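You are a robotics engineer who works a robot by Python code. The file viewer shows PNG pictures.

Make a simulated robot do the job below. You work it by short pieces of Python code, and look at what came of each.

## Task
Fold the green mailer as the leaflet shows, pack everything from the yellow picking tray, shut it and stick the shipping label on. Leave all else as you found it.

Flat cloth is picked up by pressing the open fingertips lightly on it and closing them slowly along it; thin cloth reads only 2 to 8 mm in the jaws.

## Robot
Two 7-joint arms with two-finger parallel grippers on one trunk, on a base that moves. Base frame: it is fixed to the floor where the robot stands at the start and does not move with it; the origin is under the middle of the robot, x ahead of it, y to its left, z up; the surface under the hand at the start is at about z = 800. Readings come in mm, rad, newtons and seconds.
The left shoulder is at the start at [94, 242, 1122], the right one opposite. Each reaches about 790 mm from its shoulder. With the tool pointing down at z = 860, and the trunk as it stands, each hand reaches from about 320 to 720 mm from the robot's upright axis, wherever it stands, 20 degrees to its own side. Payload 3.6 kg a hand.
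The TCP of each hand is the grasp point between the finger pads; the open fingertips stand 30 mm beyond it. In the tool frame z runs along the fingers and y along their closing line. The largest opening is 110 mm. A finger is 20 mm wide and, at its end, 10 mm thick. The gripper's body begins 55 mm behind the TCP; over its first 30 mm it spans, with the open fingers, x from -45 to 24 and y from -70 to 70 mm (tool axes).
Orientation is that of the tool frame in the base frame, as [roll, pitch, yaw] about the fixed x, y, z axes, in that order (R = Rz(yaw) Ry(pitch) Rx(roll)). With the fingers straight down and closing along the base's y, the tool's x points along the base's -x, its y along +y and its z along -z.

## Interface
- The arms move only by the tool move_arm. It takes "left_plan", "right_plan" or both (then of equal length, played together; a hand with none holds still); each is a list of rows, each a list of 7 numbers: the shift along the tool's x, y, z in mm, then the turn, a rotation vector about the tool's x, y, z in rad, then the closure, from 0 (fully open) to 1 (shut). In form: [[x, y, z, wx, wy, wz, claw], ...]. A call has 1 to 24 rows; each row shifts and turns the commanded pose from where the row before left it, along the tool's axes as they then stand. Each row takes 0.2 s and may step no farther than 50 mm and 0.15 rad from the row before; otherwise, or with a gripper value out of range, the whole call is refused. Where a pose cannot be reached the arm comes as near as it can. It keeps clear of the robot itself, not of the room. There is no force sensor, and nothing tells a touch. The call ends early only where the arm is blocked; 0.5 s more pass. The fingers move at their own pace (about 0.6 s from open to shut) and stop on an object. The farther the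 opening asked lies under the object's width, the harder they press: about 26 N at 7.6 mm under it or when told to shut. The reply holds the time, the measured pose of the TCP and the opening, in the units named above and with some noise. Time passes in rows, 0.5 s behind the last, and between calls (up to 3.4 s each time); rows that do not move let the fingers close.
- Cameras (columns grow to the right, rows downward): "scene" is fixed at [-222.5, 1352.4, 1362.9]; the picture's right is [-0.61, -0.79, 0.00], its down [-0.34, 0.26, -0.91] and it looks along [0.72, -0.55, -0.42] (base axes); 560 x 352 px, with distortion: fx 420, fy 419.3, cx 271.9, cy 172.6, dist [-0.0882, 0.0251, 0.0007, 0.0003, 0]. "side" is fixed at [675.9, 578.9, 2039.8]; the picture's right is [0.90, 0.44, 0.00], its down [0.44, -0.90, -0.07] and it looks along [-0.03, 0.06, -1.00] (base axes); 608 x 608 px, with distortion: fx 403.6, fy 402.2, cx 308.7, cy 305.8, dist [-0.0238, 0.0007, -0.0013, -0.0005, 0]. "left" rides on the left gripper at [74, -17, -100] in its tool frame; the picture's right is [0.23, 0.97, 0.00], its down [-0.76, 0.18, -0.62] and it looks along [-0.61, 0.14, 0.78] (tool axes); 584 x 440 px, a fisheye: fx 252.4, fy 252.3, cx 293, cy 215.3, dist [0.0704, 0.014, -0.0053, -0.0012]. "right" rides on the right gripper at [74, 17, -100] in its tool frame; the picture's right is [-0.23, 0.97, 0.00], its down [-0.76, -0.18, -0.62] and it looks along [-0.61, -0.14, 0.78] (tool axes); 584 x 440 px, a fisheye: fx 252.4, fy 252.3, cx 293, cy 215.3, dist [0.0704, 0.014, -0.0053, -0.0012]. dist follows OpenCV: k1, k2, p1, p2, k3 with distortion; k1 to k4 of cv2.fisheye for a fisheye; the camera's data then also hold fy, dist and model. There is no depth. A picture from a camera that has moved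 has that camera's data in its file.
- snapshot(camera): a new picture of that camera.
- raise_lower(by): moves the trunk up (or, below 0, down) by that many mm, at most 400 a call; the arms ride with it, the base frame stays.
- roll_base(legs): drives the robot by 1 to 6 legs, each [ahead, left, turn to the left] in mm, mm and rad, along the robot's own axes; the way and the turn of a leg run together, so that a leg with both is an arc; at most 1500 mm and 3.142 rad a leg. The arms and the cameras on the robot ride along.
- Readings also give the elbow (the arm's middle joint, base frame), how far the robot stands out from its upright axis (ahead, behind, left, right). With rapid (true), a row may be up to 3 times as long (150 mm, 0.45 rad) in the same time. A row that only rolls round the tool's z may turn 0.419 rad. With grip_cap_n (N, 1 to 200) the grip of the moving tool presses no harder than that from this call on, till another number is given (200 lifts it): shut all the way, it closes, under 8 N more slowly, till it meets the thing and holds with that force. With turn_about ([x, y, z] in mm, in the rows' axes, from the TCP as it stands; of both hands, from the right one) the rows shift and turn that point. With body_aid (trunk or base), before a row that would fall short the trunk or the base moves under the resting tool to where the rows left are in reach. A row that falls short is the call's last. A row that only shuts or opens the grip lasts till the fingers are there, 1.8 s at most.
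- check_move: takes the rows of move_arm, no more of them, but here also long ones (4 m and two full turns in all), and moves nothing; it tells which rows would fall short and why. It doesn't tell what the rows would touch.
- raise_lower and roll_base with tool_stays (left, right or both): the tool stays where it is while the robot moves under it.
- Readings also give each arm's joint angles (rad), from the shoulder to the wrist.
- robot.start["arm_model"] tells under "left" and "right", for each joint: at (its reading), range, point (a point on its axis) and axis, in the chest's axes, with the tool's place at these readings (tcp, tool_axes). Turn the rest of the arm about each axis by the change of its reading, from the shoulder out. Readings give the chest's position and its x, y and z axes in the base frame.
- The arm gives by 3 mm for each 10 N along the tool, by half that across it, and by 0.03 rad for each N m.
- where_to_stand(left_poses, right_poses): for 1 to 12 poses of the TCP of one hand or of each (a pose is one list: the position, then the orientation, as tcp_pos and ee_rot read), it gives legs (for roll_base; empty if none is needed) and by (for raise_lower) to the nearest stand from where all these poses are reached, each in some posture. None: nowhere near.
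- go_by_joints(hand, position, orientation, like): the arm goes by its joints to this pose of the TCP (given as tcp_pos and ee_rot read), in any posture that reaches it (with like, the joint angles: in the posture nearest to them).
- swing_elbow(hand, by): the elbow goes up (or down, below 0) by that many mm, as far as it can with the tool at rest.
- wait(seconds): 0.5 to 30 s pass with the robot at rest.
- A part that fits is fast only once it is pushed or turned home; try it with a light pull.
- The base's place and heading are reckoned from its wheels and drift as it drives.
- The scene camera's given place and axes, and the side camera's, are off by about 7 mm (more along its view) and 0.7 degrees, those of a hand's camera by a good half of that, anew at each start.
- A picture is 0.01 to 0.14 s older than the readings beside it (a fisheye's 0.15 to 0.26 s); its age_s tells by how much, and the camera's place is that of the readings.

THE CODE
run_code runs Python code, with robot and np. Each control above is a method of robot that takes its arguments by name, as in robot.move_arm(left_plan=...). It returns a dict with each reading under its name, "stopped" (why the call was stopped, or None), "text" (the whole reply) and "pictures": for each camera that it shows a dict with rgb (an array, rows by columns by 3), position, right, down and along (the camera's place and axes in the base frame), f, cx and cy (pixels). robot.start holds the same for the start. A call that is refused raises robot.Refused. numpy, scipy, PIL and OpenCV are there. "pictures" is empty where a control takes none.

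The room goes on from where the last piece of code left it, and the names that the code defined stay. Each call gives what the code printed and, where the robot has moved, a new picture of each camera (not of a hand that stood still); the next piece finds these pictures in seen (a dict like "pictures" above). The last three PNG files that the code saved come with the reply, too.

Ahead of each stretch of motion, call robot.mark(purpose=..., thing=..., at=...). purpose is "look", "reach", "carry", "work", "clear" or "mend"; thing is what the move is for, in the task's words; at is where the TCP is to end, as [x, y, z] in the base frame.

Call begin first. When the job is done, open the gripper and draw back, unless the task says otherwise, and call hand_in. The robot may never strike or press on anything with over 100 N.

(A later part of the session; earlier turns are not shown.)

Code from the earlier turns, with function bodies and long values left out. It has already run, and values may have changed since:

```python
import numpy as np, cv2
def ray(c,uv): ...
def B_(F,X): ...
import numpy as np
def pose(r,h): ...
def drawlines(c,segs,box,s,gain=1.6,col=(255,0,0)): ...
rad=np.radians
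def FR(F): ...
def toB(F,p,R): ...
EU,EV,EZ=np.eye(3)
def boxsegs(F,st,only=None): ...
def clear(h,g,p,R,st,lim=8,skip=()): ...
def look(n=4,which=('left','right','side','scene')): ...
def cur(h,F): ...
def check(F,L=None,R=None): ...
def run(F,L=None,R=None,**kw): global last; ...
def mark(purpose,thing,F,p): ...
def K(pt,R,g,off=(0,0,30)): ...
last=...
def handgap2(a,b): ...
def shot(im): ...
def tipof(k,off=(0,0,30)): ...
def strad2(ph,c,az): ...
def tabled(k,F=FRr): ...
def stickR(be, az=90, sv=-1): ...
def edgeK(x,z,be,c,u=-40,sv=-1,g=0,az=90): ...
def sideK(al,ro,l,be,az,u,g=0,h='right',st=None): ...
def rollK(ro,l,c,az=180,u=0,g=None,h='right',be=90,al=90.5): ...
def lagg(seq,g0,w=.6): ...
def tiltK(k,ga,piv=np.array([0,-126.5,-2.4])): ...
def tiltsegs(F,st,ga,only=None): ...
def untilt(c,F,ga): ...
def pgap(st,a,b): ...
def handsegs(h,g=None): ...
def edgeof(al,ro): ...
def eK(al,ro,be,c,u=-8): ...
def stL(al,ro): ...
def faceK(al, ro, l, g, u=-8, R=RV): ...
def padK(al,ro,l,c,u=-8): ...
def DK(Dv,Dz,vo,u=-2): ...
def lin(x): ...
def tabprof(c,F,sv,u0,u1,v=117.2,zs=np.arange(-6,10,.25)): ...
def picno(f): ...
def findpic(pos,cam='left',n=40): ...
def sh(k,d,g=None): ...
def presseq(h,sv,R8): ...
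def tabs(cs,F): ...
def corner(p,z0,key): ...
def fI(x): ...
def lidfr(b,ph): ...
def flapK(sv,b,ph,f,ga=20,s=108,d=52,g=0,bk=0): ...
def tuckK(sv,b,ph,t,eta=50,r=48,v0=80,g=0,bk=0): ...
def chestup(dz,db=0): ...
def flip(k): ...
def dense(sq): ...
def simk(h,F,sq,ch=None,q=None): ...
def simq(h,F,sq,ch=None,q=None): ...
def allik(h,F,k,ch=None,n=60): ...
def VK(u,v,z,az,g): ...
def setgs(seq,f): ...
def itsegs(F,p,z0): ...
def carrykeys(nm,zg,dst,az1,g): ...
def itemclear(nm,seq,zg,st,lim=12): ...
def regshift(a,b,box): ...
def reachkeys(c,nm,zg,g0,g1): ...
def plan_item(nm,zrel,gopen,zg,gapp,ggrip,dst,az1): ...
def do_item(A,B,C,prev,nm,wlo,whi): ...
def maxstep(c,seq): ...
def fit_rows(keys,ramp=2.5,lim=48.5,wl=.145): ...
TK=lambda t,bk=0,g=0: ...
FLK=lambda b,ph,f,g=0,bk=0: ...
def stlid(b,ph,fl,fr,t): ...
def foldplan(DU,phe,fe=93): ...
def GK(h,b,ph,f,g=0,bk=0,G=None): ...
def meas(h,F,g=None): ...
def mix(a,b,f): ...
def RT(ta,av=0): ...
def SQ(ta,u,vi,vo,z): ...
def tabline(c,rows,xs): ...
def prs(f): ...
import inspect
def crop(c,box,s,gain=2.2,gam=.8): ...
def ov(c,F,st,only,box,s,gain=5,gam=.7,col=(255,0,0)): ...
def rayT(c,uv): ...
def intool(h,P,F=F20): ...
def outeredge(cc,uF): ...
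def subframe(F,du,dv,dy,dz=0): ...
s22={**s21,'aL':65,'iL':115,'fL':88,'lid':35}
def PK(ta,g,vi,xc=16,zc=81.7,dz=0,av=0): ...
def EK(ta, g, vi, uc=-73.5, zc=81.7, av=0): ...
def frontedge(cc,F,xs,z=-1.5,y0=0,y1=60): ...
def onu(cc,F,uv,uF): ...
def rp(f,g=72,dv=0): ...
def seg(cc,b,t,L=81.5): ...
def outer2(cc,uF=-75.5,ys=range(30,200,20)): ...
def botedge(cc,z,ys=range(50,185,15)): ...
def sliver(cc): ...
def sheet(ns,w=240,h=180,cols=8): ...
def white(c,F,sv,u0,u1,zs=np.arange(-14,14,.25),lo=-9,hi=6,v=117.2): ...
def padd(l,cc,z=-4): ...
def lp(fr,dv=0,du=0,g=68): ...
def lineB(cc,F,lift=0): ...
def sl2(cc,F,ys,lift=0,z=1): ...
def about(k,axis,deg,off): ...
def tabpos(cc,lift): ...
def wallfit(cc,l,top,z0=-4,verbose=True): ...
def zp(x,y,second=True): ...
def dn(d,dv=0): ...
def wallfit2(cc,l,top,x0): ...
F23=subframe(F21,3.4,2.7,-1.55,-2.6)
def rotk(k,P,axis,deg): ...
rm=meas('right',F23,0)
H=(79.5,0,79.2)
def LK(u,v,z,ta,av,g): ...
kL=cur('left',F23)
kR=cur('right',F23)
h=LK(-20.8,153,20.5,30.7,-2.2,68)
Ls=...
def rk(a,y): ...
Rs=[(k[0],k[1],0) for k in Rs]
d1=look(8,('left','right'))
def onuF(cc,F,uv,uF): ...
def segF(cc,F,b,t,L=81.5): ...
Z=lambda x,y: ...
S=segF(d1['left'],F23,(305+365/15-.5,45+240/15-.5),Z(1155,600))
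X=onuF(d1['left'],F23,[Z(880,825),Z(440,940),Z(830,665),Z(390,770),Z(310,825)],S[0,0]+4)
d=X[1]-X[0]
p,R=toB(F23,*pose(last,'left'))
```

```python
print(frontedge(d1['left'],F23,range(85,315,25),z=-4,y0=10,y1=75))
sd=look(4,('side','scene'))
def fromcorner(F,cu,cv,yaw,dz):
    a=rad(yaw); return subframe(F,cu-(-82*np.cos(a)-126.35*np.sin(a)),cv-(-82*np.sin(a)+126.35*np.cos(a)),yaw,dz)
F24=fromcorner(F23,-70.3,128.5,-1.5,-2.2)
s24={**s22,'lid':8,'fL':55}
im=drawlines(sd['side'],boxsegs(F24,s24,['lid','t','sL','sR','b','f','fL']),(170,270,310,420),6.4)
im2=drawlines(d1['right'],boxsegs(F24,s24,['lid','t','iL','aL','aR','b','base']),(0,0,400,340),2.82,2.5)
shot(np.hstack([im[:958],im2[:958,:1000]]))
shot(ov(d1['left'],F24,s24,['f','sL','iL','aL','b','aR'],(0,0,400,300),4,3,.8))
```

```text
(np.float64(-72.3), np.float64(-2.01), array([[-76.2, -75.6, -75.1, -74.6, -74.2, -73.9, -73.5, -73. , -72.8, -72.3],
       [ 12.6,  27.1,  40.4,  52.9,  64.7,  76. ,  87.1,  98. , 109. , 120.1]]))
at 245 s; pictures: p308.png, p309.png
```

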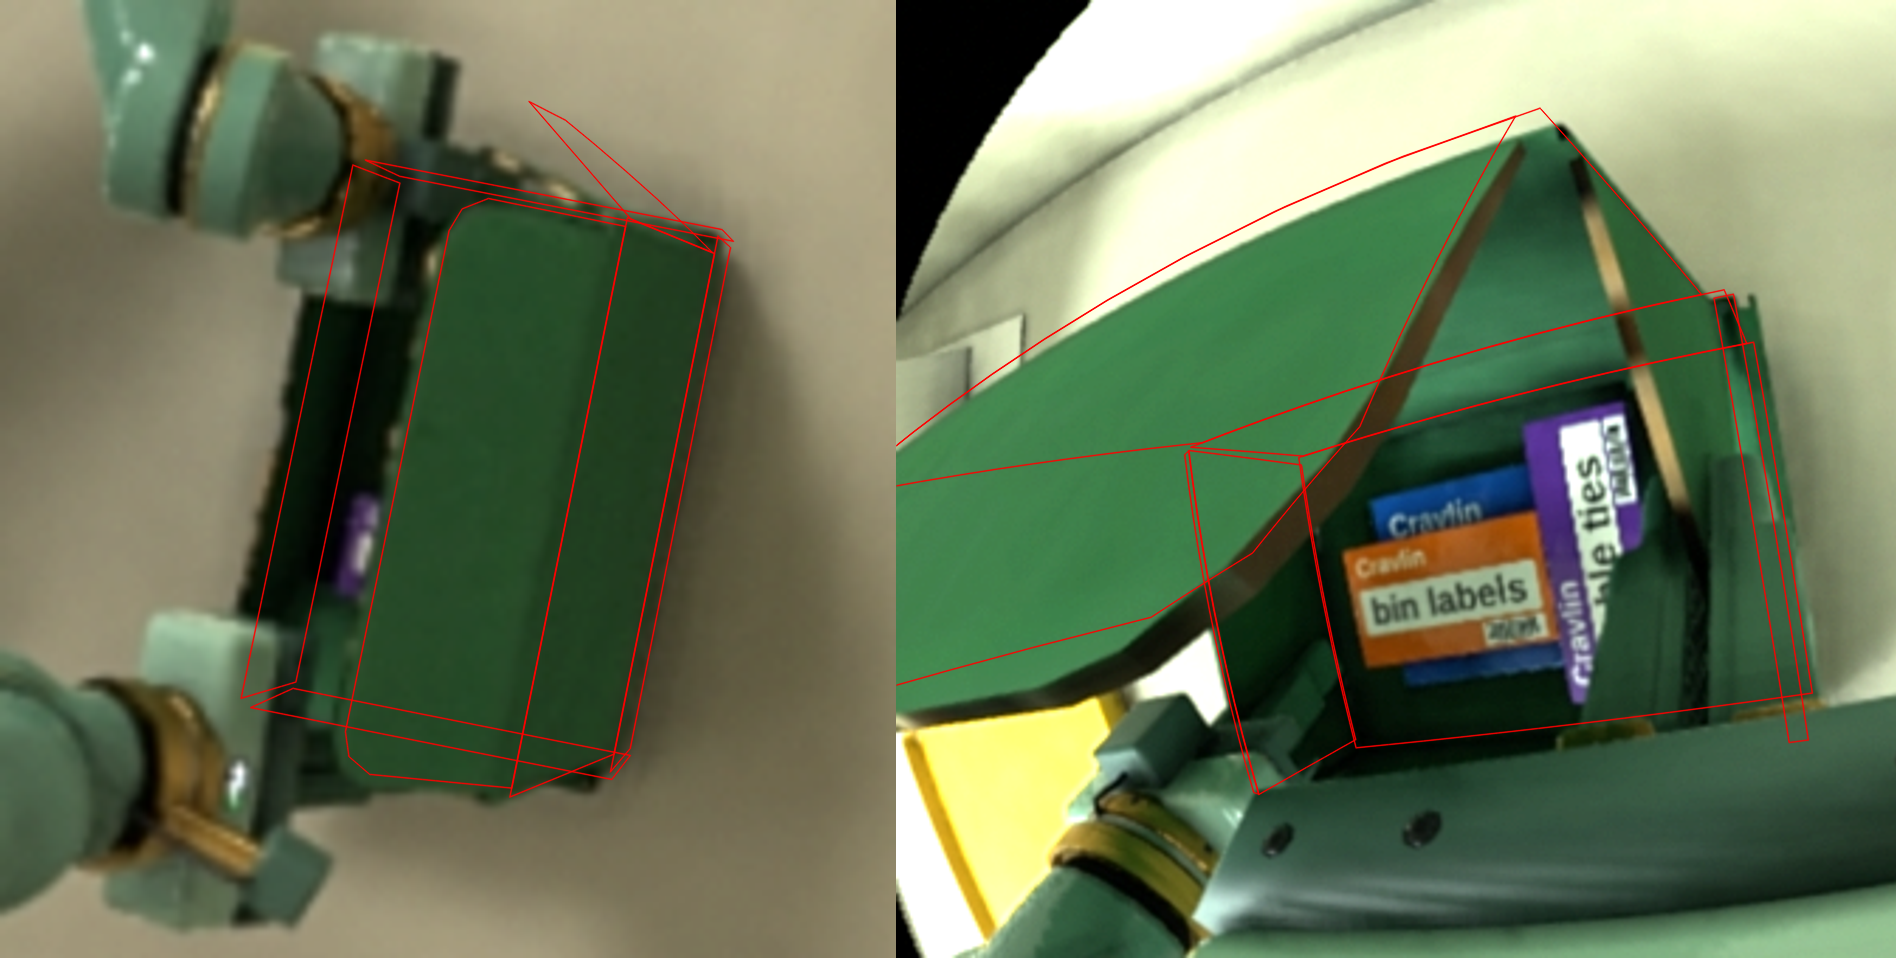

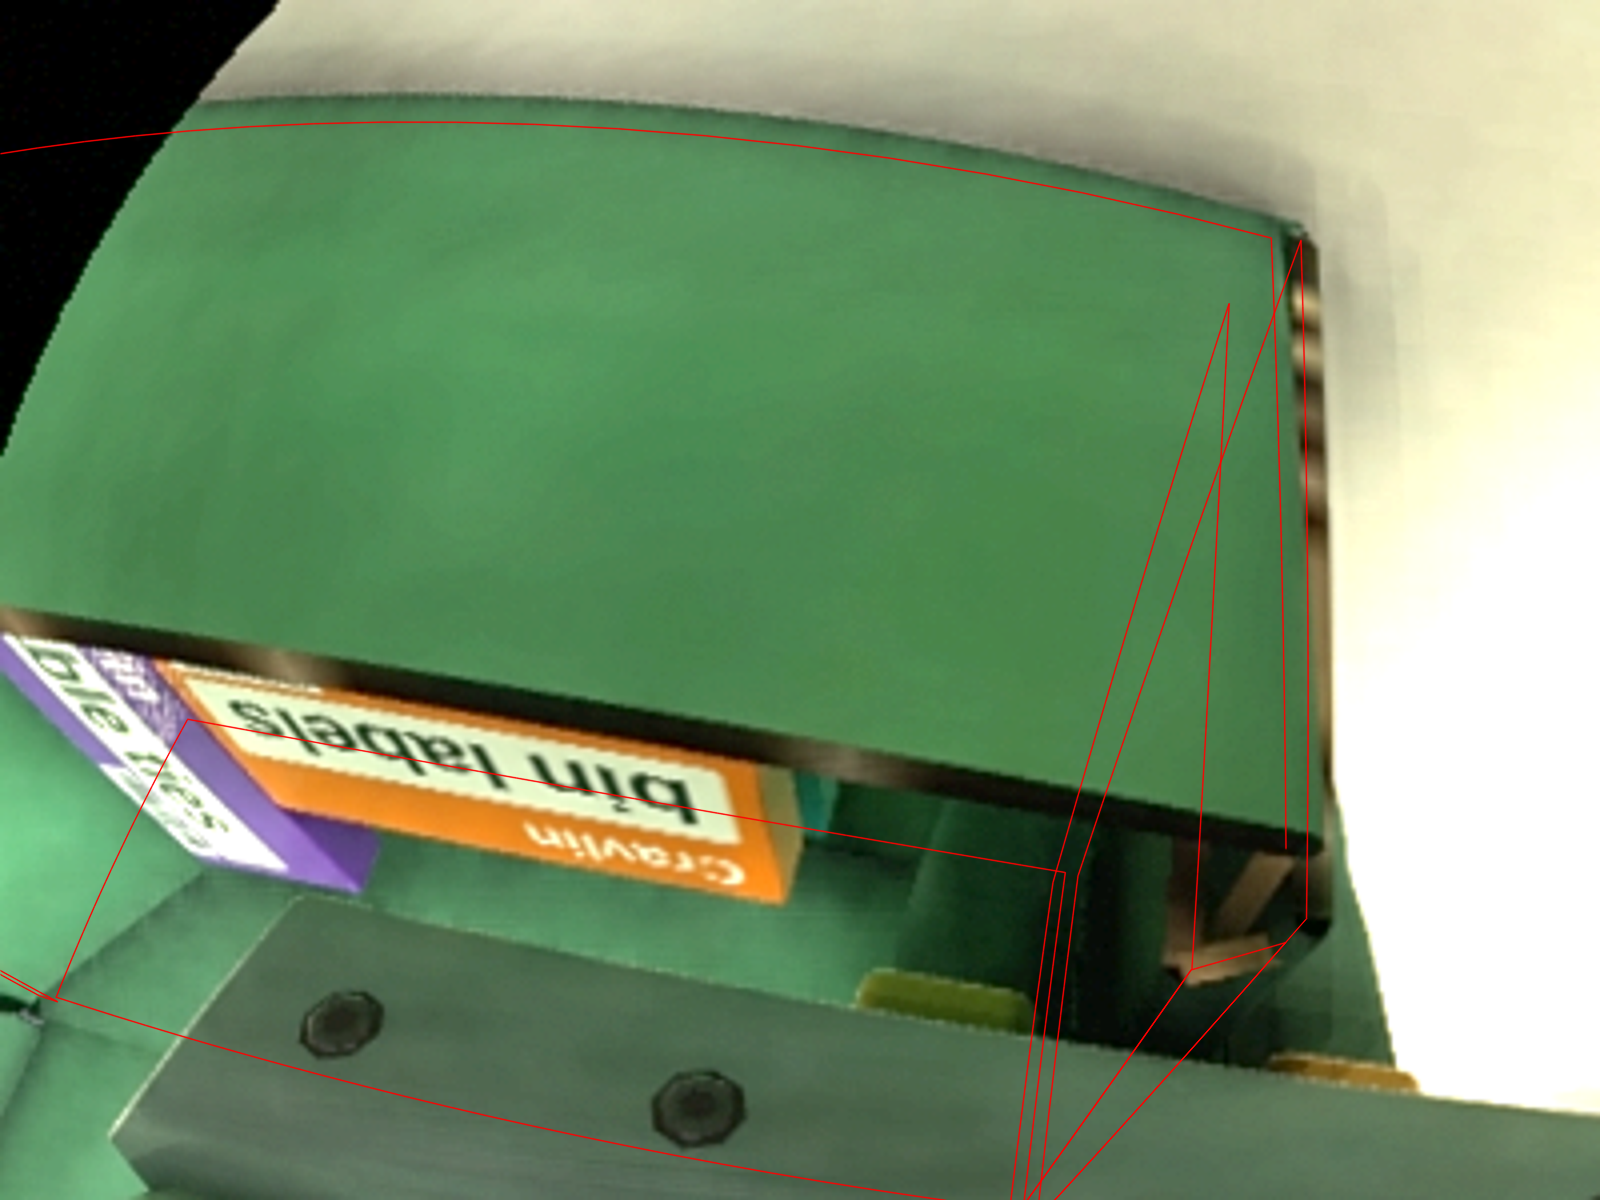

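```python
F24=fromcorner(F23,-71.3,128.5,-2.0,-2.2); s24={**s22,'lid':9,'fL':78}
print(tipof(meas('left',F24)),tipof(cur('left',F24)))
Ls=[LK(-30,125,22.5,23.5,-2.2,18),LK(-29.5,126.5,21,21.3,-2.2,18),LK(-28.3,126.5,18,19,-2.2,18),LK(-26.8,126,14.5,17.2,-2.3,18),LK(-25.5,124.3,12,16.5,-2.5,14),LK(-25.3,123.7,11.5,16.5,-2.5,8.5),LK(-25.3,123.7,11.5,16.5,-2.5,8.5)]
for i,k in enumerate(Ls): print(i,'rib',(k[0]+k[1]@np.array([24,0,-55])).round(1)[[0,2]],[x for x in clear('left',k[2],k[0],k[1],s24,10) if x[0] in 'tlfb'])
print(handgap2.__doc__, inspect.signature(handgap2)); check(F24,L=Ls)
mark('mend','left inner wall: rib over its top',F24,Ls[-1][0])
run(F24,L=Ls)
d2=look(8,('left','right'))
shot(np.hstack([crop(x['left'],(270,185,350,275),11,9,.7) for x in (d1,d2)]))
shot(crop(d2['left'],(290,45,350,105),12,4,.8))
shot(np.hstack([crop(x['right'],(70,170,200,300),7,6,.7) for x in (d1,d2)]))
```

```text
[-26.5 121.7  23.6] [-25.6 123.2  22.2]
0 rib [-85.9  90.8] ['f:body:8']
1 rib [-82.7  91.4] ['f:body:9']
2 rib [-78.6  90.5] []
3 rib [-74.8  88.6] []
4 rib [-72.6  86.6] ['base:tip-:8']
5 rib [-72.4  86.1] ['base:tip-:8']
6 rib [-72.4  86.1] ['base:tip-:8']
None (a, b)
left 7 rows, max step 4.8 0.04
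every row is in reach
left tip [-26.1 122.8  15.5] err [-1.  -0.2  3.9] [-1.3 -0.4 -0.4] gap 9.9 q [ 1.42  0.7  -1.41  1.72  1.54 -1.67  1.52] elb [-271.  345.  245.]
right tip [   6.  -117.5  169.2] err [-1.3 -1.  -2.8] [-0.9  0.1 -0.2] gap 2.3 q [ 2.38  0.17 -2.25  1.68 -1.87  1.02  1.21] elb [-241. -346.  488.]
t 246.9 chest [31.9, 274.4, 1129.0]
at 247 s; pictures: scene, left, side, p310.png, p311.png, p312.png
```

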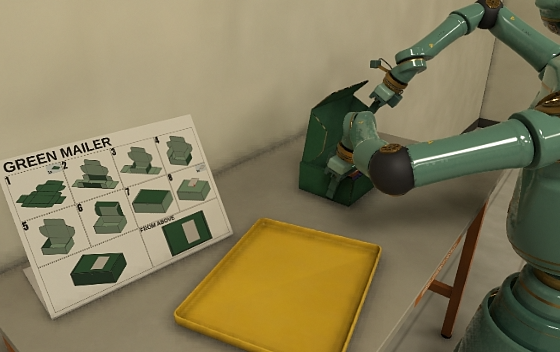

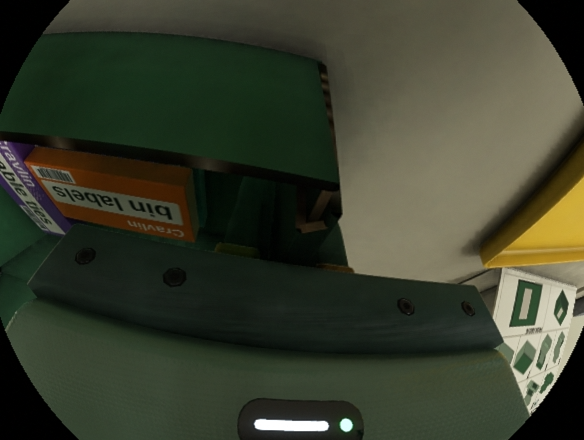

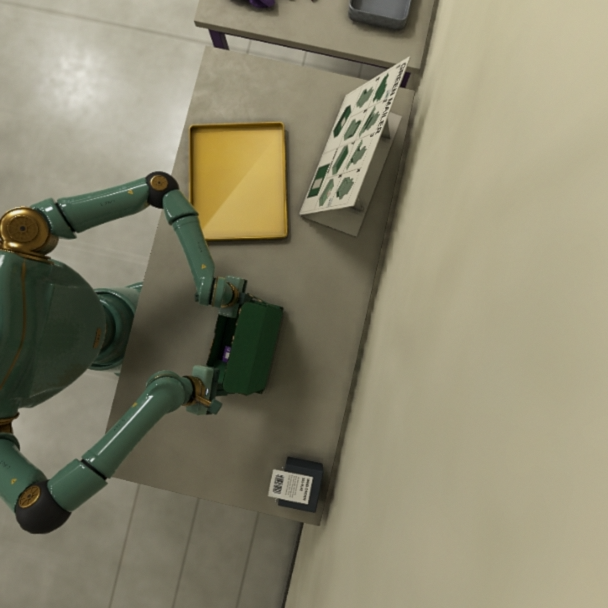

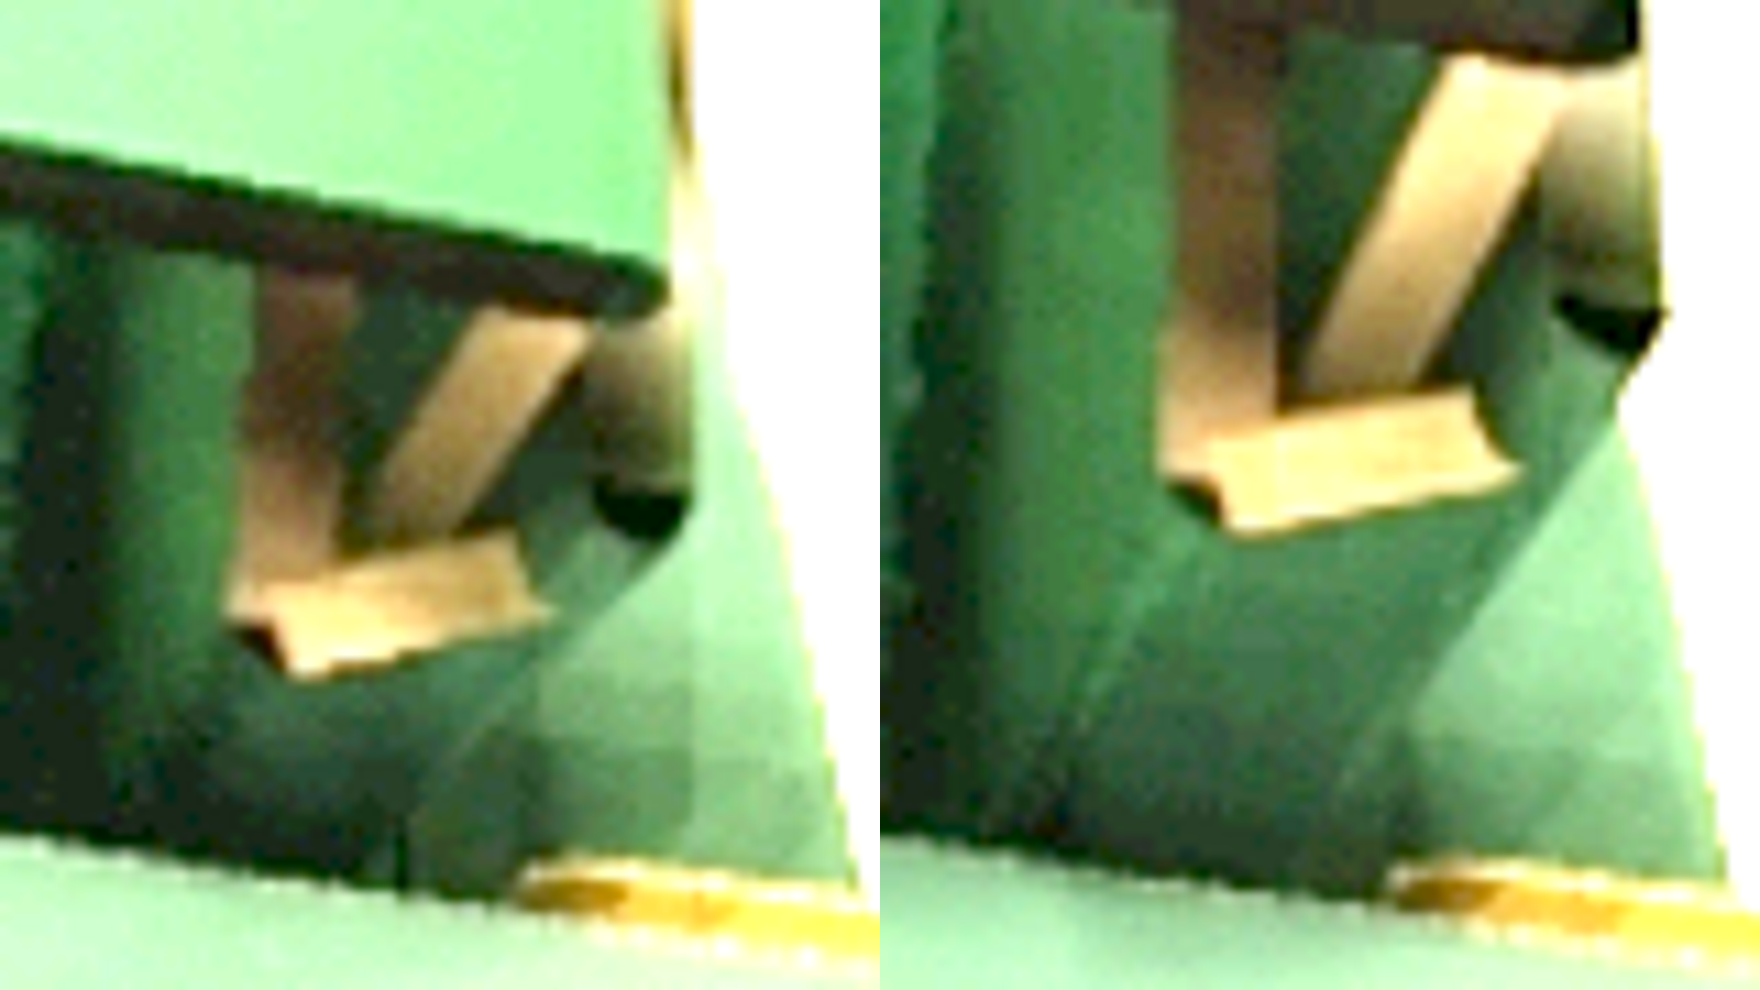

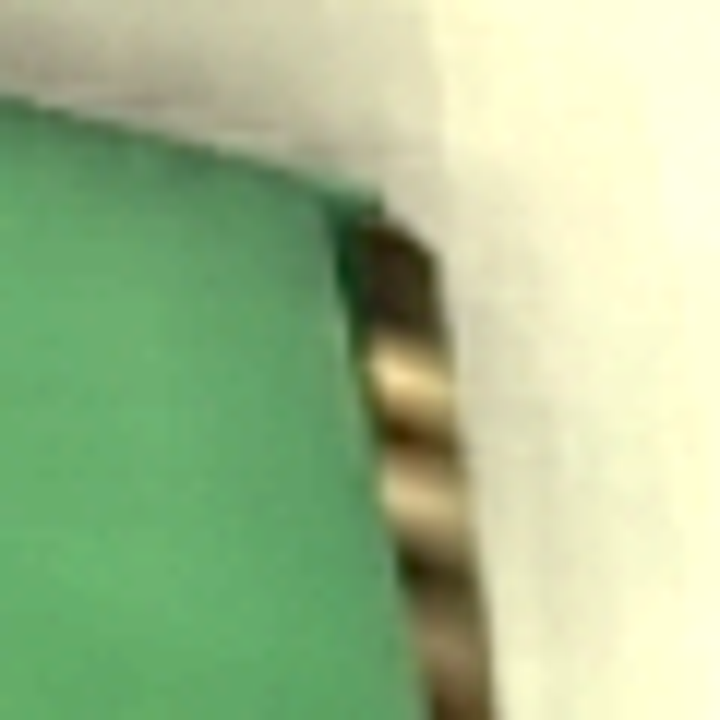

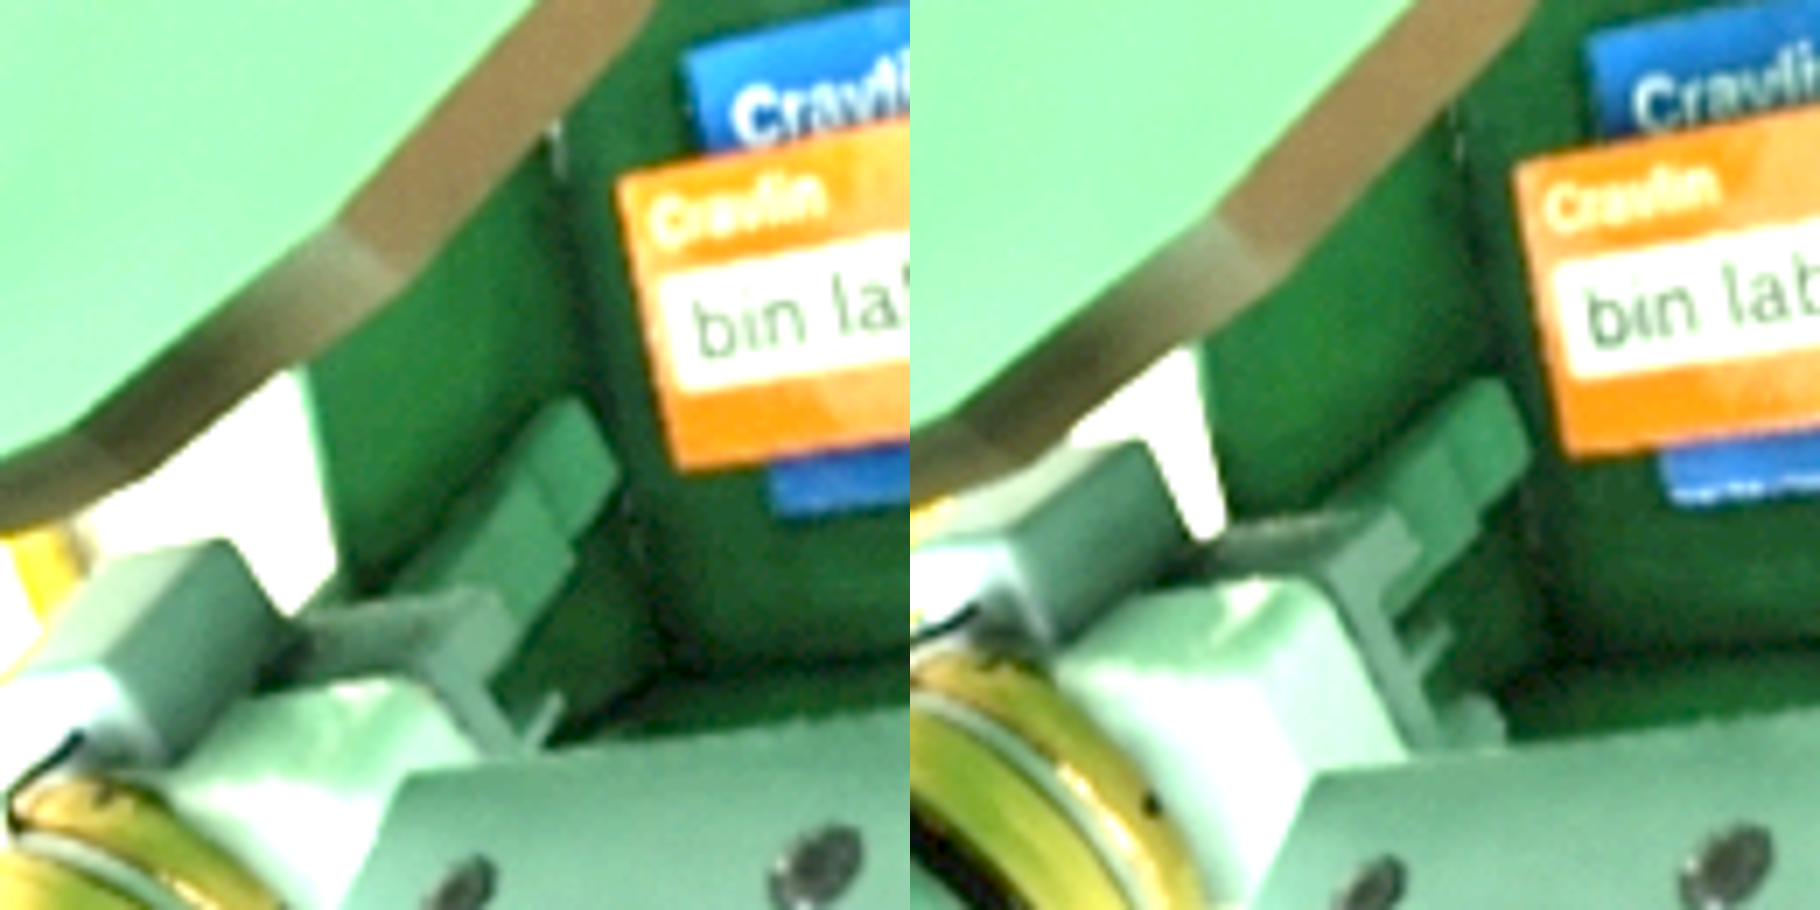

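```python
Z=lambda x,y:(270+(x-880)/11-.5,185+y/11-.5)
S=segF(d2['left'],F24,(290+432/12-.5,45+245/12-.5),Z(1663,312)); print(S, B_(F24,d2['left']['position']).round(1))
X=onuF(d2['left'],F24,[Z(1500,478),Z(1235,535),Z(1465,390),Z(1205,442),Z(1160,470)],S[0,0]+4); print(X.round(1)); d=X[1]-X[0]; print('slant',np.degrees(np.arctan2(d[2],-d[1])).round(1))
p,R=toB(F24,*pose(last,'left')); print('rib edge',(p+R@np.array([24,0,-55])).round(1),'low tip',(p+R@np.array([10,-4.95,30])).round(1),'outer top',(p+R@np.array([0,4.95,-38])).round(1),R[:,2].round(3))
print(frontedge(d2['left'],F24,range(85,315,25),z=-1.8,y0=15,y1=80)[:2])
```

```text
[[-80.6 129.4  -2.5]
 [-80.6 129.1  79. ]] [-123.1  110.7  111.6]
[[-76.6 126.9  80.9]
 [-76.6 121.3  83.2]
 [-76.6 126.2  78.9]
 [-76.6 120.6  81.2]
 [-76.6 119.7  82. ]]
slant 22.3
rib edge [-73.8 121.6  89.8] low tip [-35.7 118.   12.5] outer top [-45.9 126.5  80.6] [ 0.29  0.02 -0.96]
(np.float64(-82.7), np.float64(-1.2))
at 247 s; pictures: none, as the robot has not moved
```

```python
def P2(z): return LK(-25.3-.2*(11.5-z),123.7,z,16.5,-2.5,8.5)
mark('mend','left inner wall: top down, tabs into the slots',F24,P2(-3)[0])
run(F24,L=[P2(8),P2(4),P2(0),P2(-3),P2(-3)])
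d3=look(8,('left','right'))
shot(np.hstack([crop(x['left'],(270,185,360,285),10,9,.7) for x in (d2,d3)]))
shot(np.hstack([crop(x['right'],(70,170,200,300),7,6,.7) for x in (d2,d3)]))
```

```text
left tip [-24.9 124.2  11.1] err [ 3.3  1.5 14.1] [-1.8  0.  -0.5] gap 10.0 q [ 1.41  0.7  -1.41  1.71  1.54 -1.66  1.5 ] elb [-269.  345.  243.]
right tip [   4.4 -118.9  169.8] err [-2.9 -2.3 -2.2] [-1.   0.1 -0.2] gap 2.3 q [ 2.37  0.16 -2.25  1.68 -1.87  1.02  1.21] elb [-241. -346.  488.]
t 248.0 chest [30.1, 271.4, 1129.7]
at 249 s; pictures: scene, left, side, p313.png, p314.png
```

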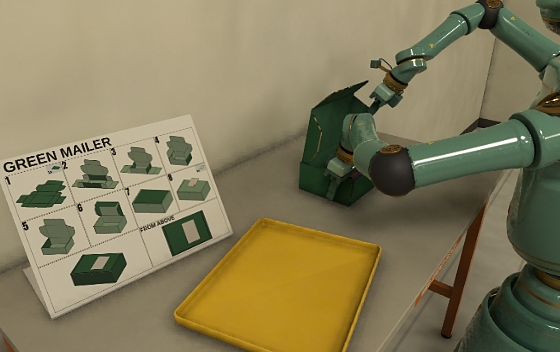

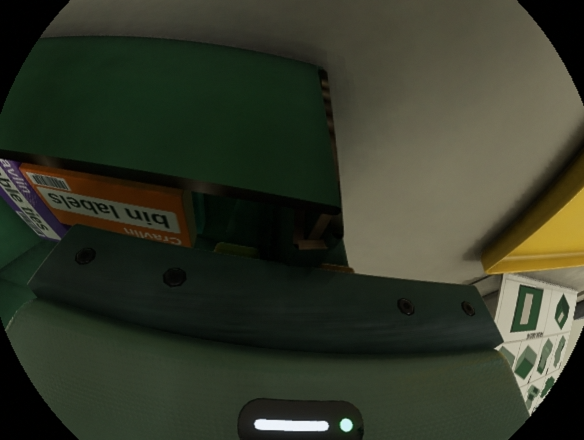

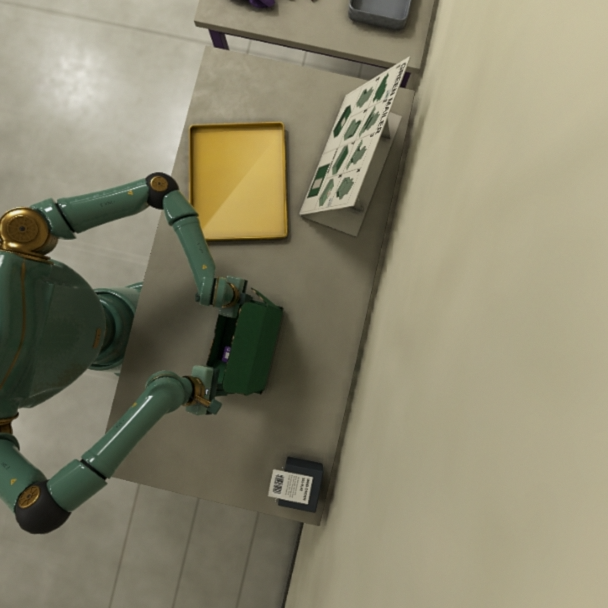

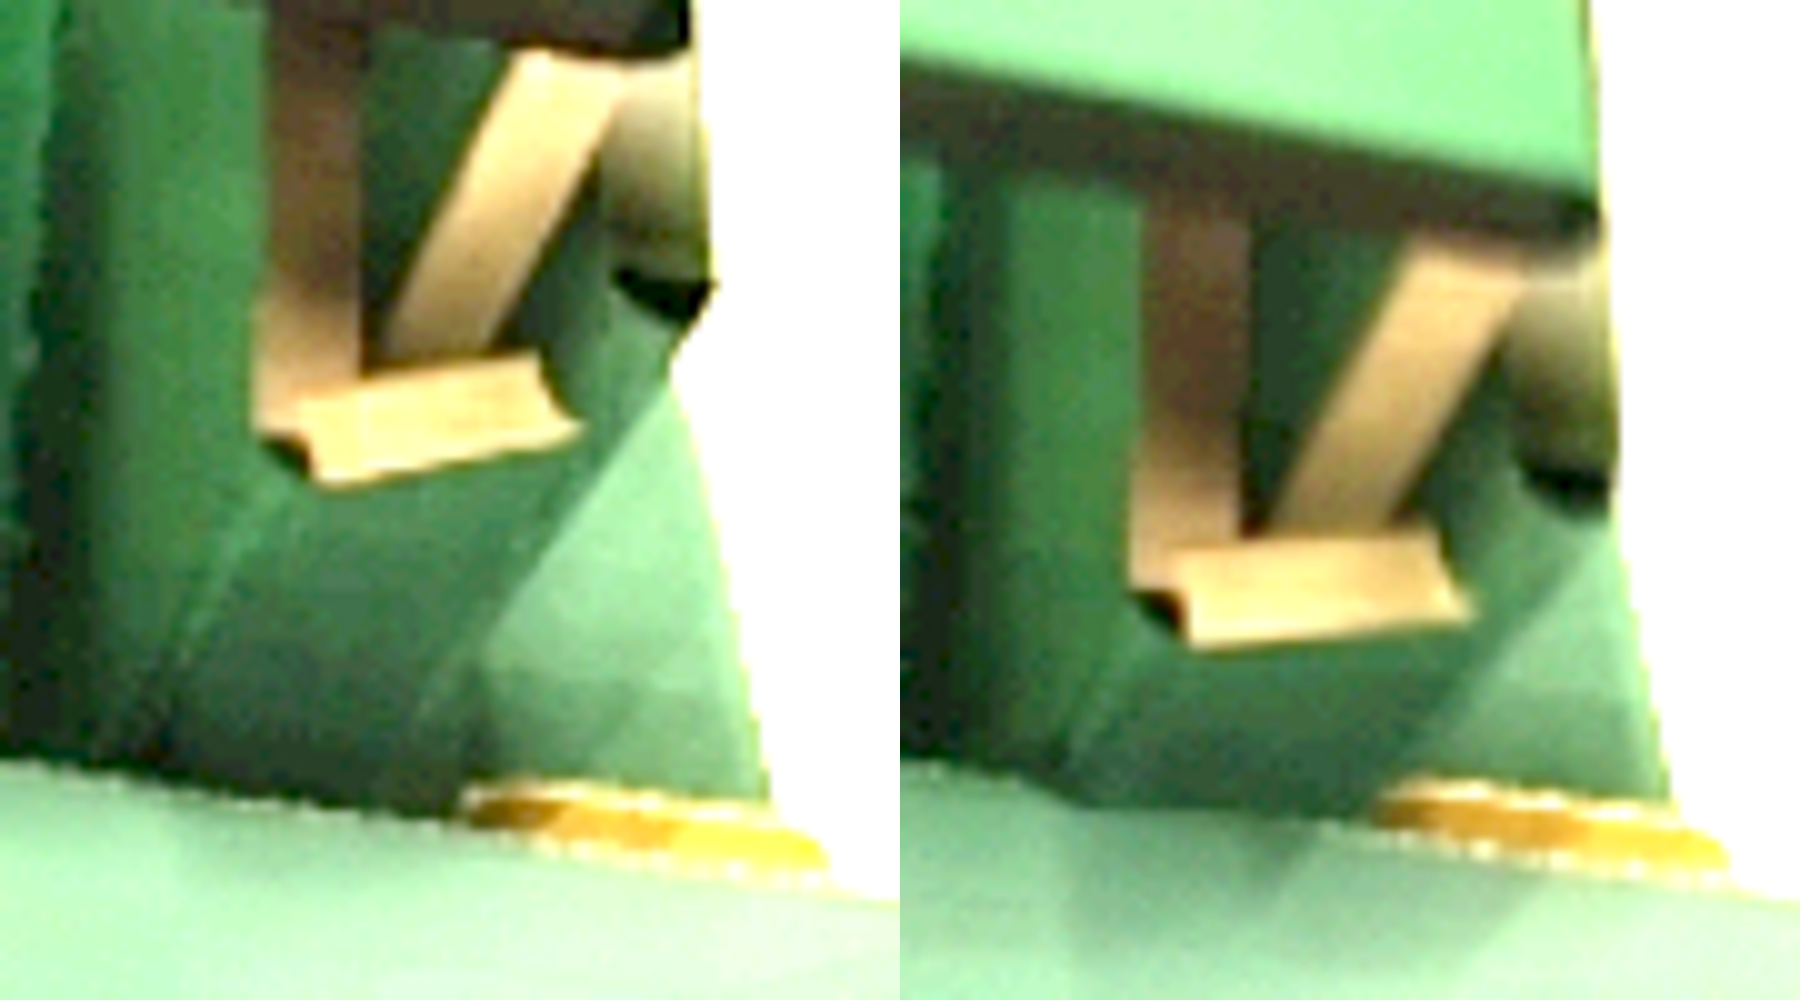

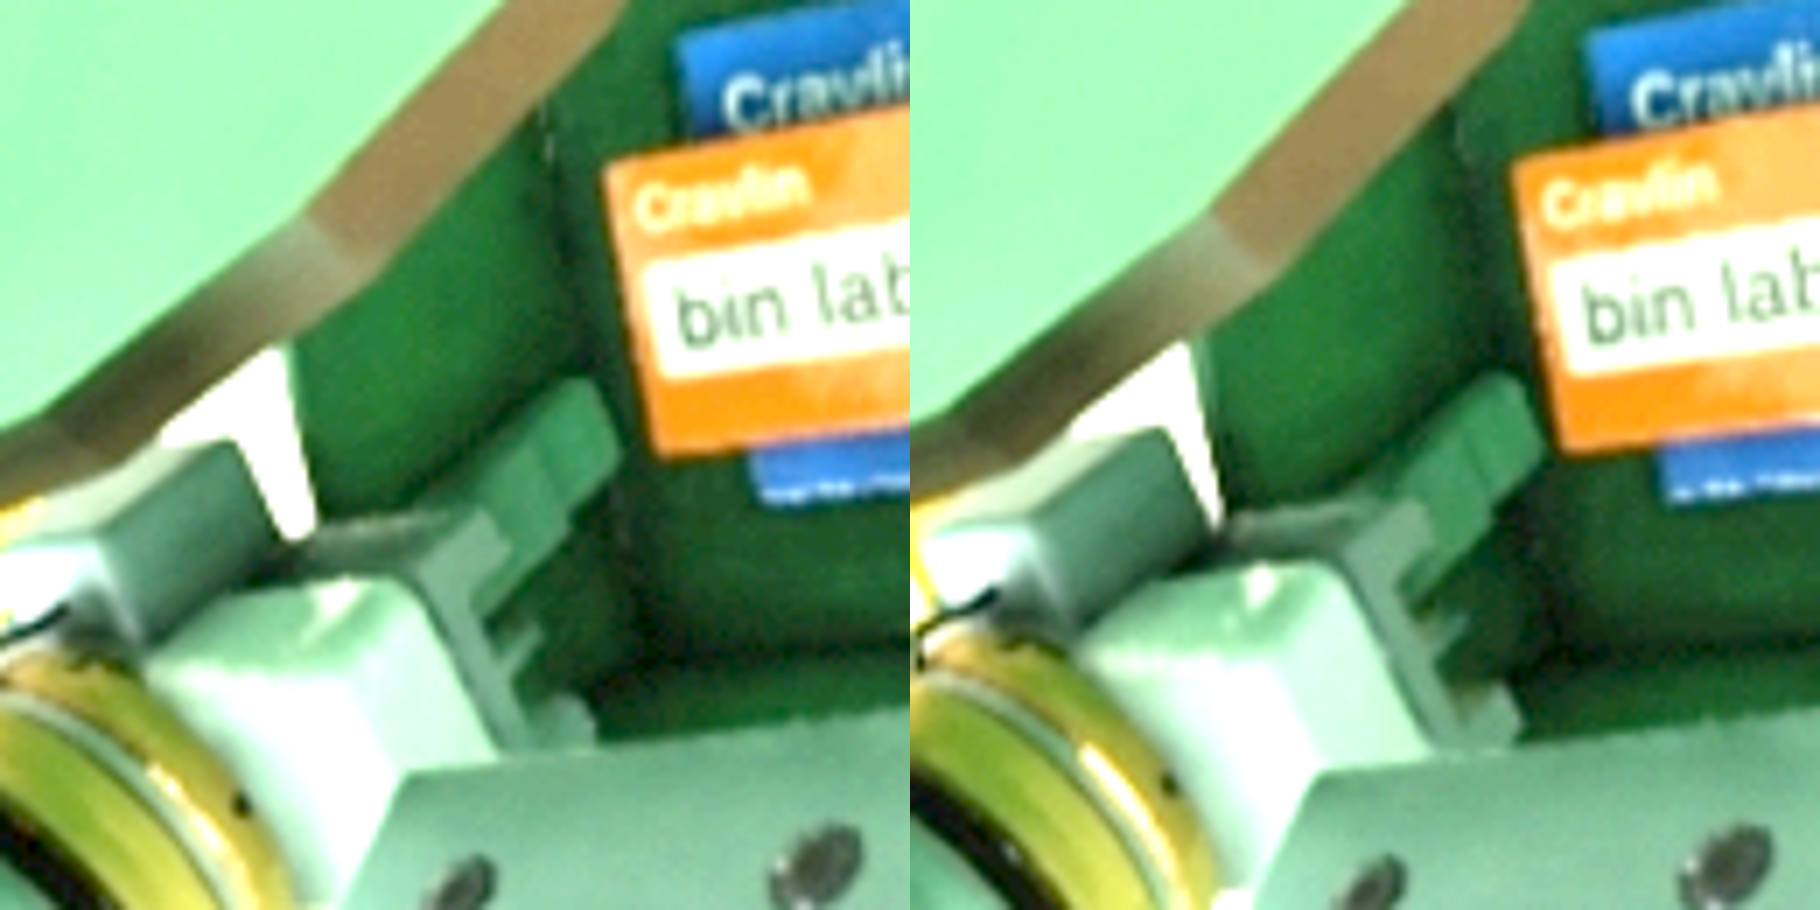

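```python
d4=look(8,('left','right'))
def spine(cc,F,uF,box):
    # slant of the strip's end face: fit the lower and upper edges of the bright brown patch
    x0,y0,x1,y1=box; im=cc['rgb'].astype(float); r=im[...,0]-.55*im[...,1]; P=[]
    for x in range(x0,x1):
        col=r[y0:y1,x]; d=-np.diff(col); i=d.argmax(); a=max(i-2,0); w=np.clip(d[a:i+3],0,None); P.append((x,y0+a+.5+(w*np.arange(len(w))).sum()/w.sum()))
    X=onuF(cc,F,P,uF); k=np.polyfit(X[:,1],X[:,2],1); return round(-np.degrees(np.arctan(k[0])),1),X[[0,-1]].round(1).tolist()
print(spine(d2['left'],F24,-79,(305,225,323,240)),spine(d3['left'],F24,-79,(302,243,322,256)),spine(d4['left'],F24,-79,(302,243,322,256)))
shot(np.hstack([crop(x['left'],(270,185,360,285),10,9,.7) for x in (d3,d4)]))
shot(np.hstack([crop(x['right'],(130,175,180,265),12,9,.7) for x in (d2,d3,d4)]))
```

```text
(np.float64(21.2), [[-79.0, 121.4, 84.5], [-79.0, 125.2, 83.0]]) (np.float64(14.6), [[-79.0, 122.5, 85.4], [-79.0, 126.4, 84.4]]) (np.float64(10.6), [[-79.0, 122.5, 85.5], [-79.0, 126.4, 84.8]])
at 249 s; pictures: p315.png, p316.png
```

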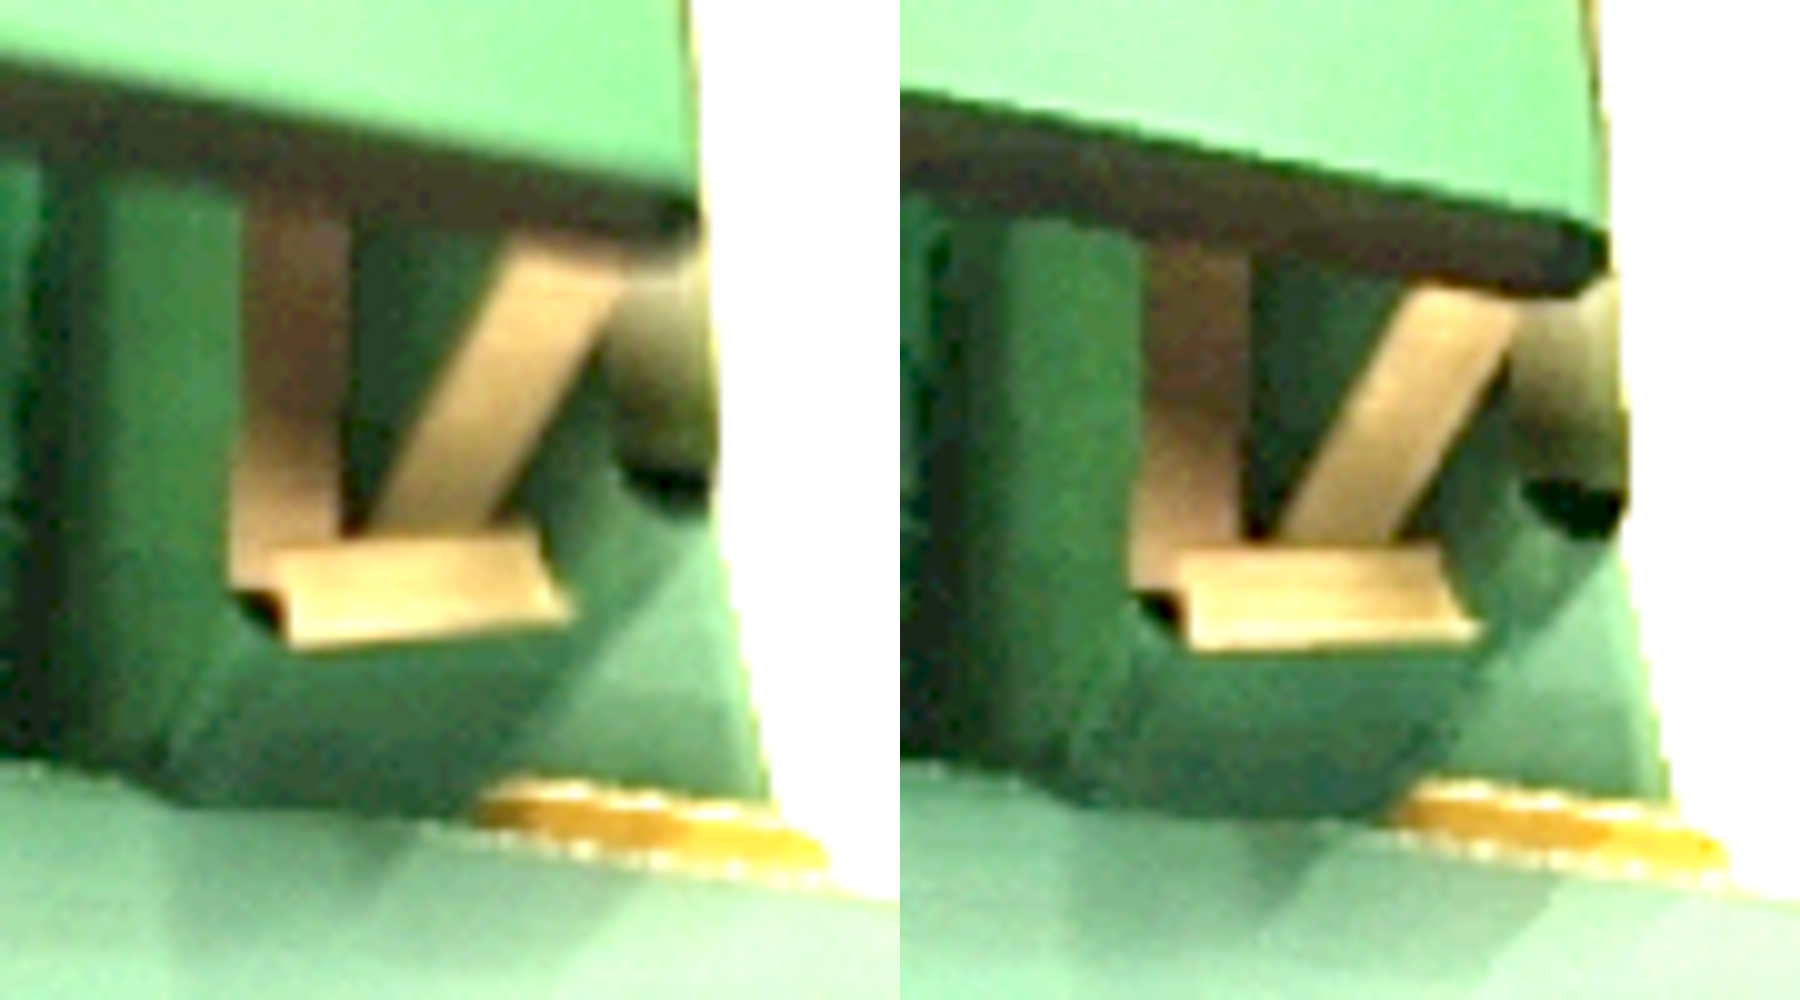

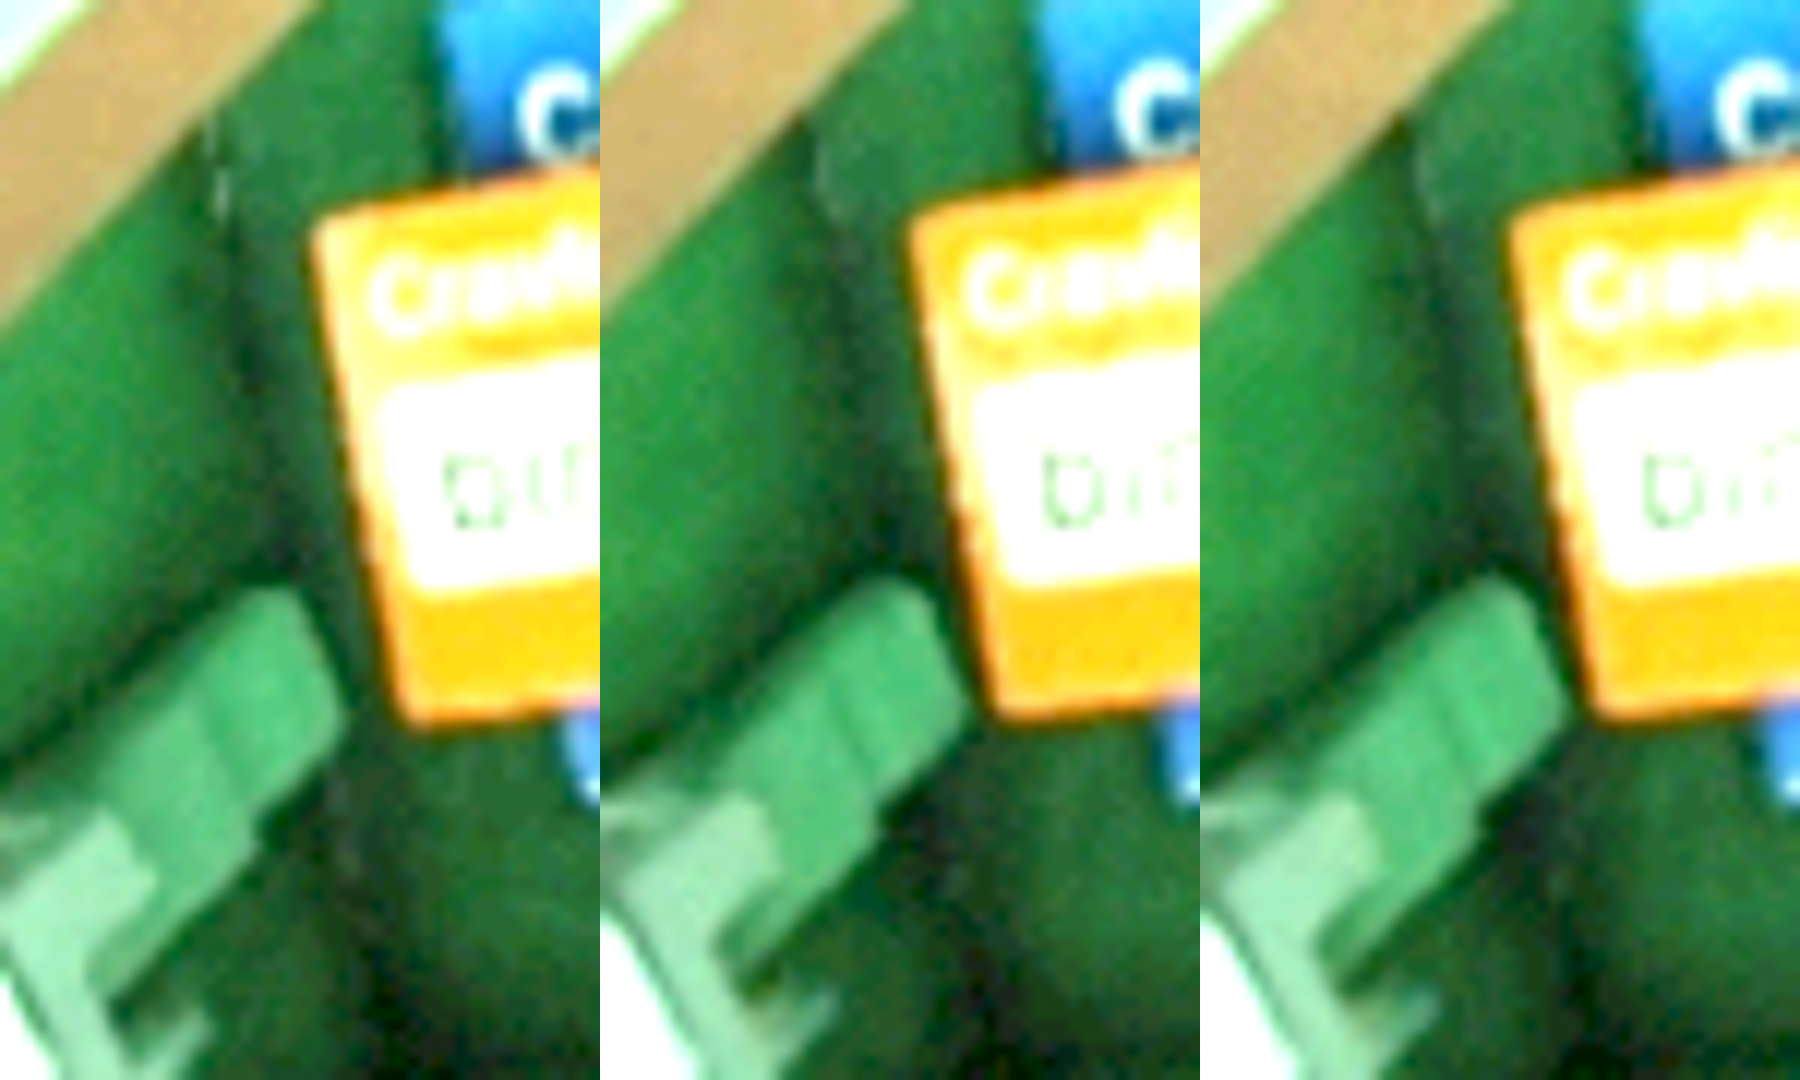

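```python
run(F24,L=[sh(P2(-5),(.5,0,0)),sh(P2(-7),(1,0,0))]+[sh(P2(-7),(1,0,0))]*5)
print(last['text'][:200])
d5=look(8,('left','right'))
print(spine(d5['left'],F24,-79,(302,243,322,259)))
shot(np.hstack([crop(x['left'],(270,185,360,285),10,9,.7) for x in (d4,d5)]))
shot(np.hstack([crop(x['right'],(130,175,180,265),12,9,.7) for x in (d2,d4,d5)]))
```

```text
left tip [-26.1 123.1   9.1] err [ 2.   0.3 16.1] [-1.7  0.3 -0.5] gap 9.9 q [ 1.41  0.7  -1.41  1.7   1.54 -1.66  1.5 ] elb [-269.  345.  243.]
right tip [   3.9 -119.   169.8] err [-3.3 -2.4 -2.1] [-0.9  0.2 -0.2] gap 2.3 q [ 2.37  0.16 -2.25  1.68 -1.87  1.02  1.21] elb [-238. -348.  490.]
t 250.8 chest [30.0, 271.2, 1129.5]
time_s: 250.8
left_tcp_pos: [459.3, 591.7, 836.2]
left_ee_rot: [3.127, 0.283, -2.9]
left_finger_gap: 9.9
left_joint angles: [1.412, 0.7, -1.412, 1.705, 1.541, -1.66, 1.501]
left_elbow: [176.0, 747.6, 
(np.float64(9.1), [[-79.0, 121.5, 83.5], [-79.0, 125.4, 82.9]])
at 251 s; pictures: scene, side, p317.png, p318.png
```

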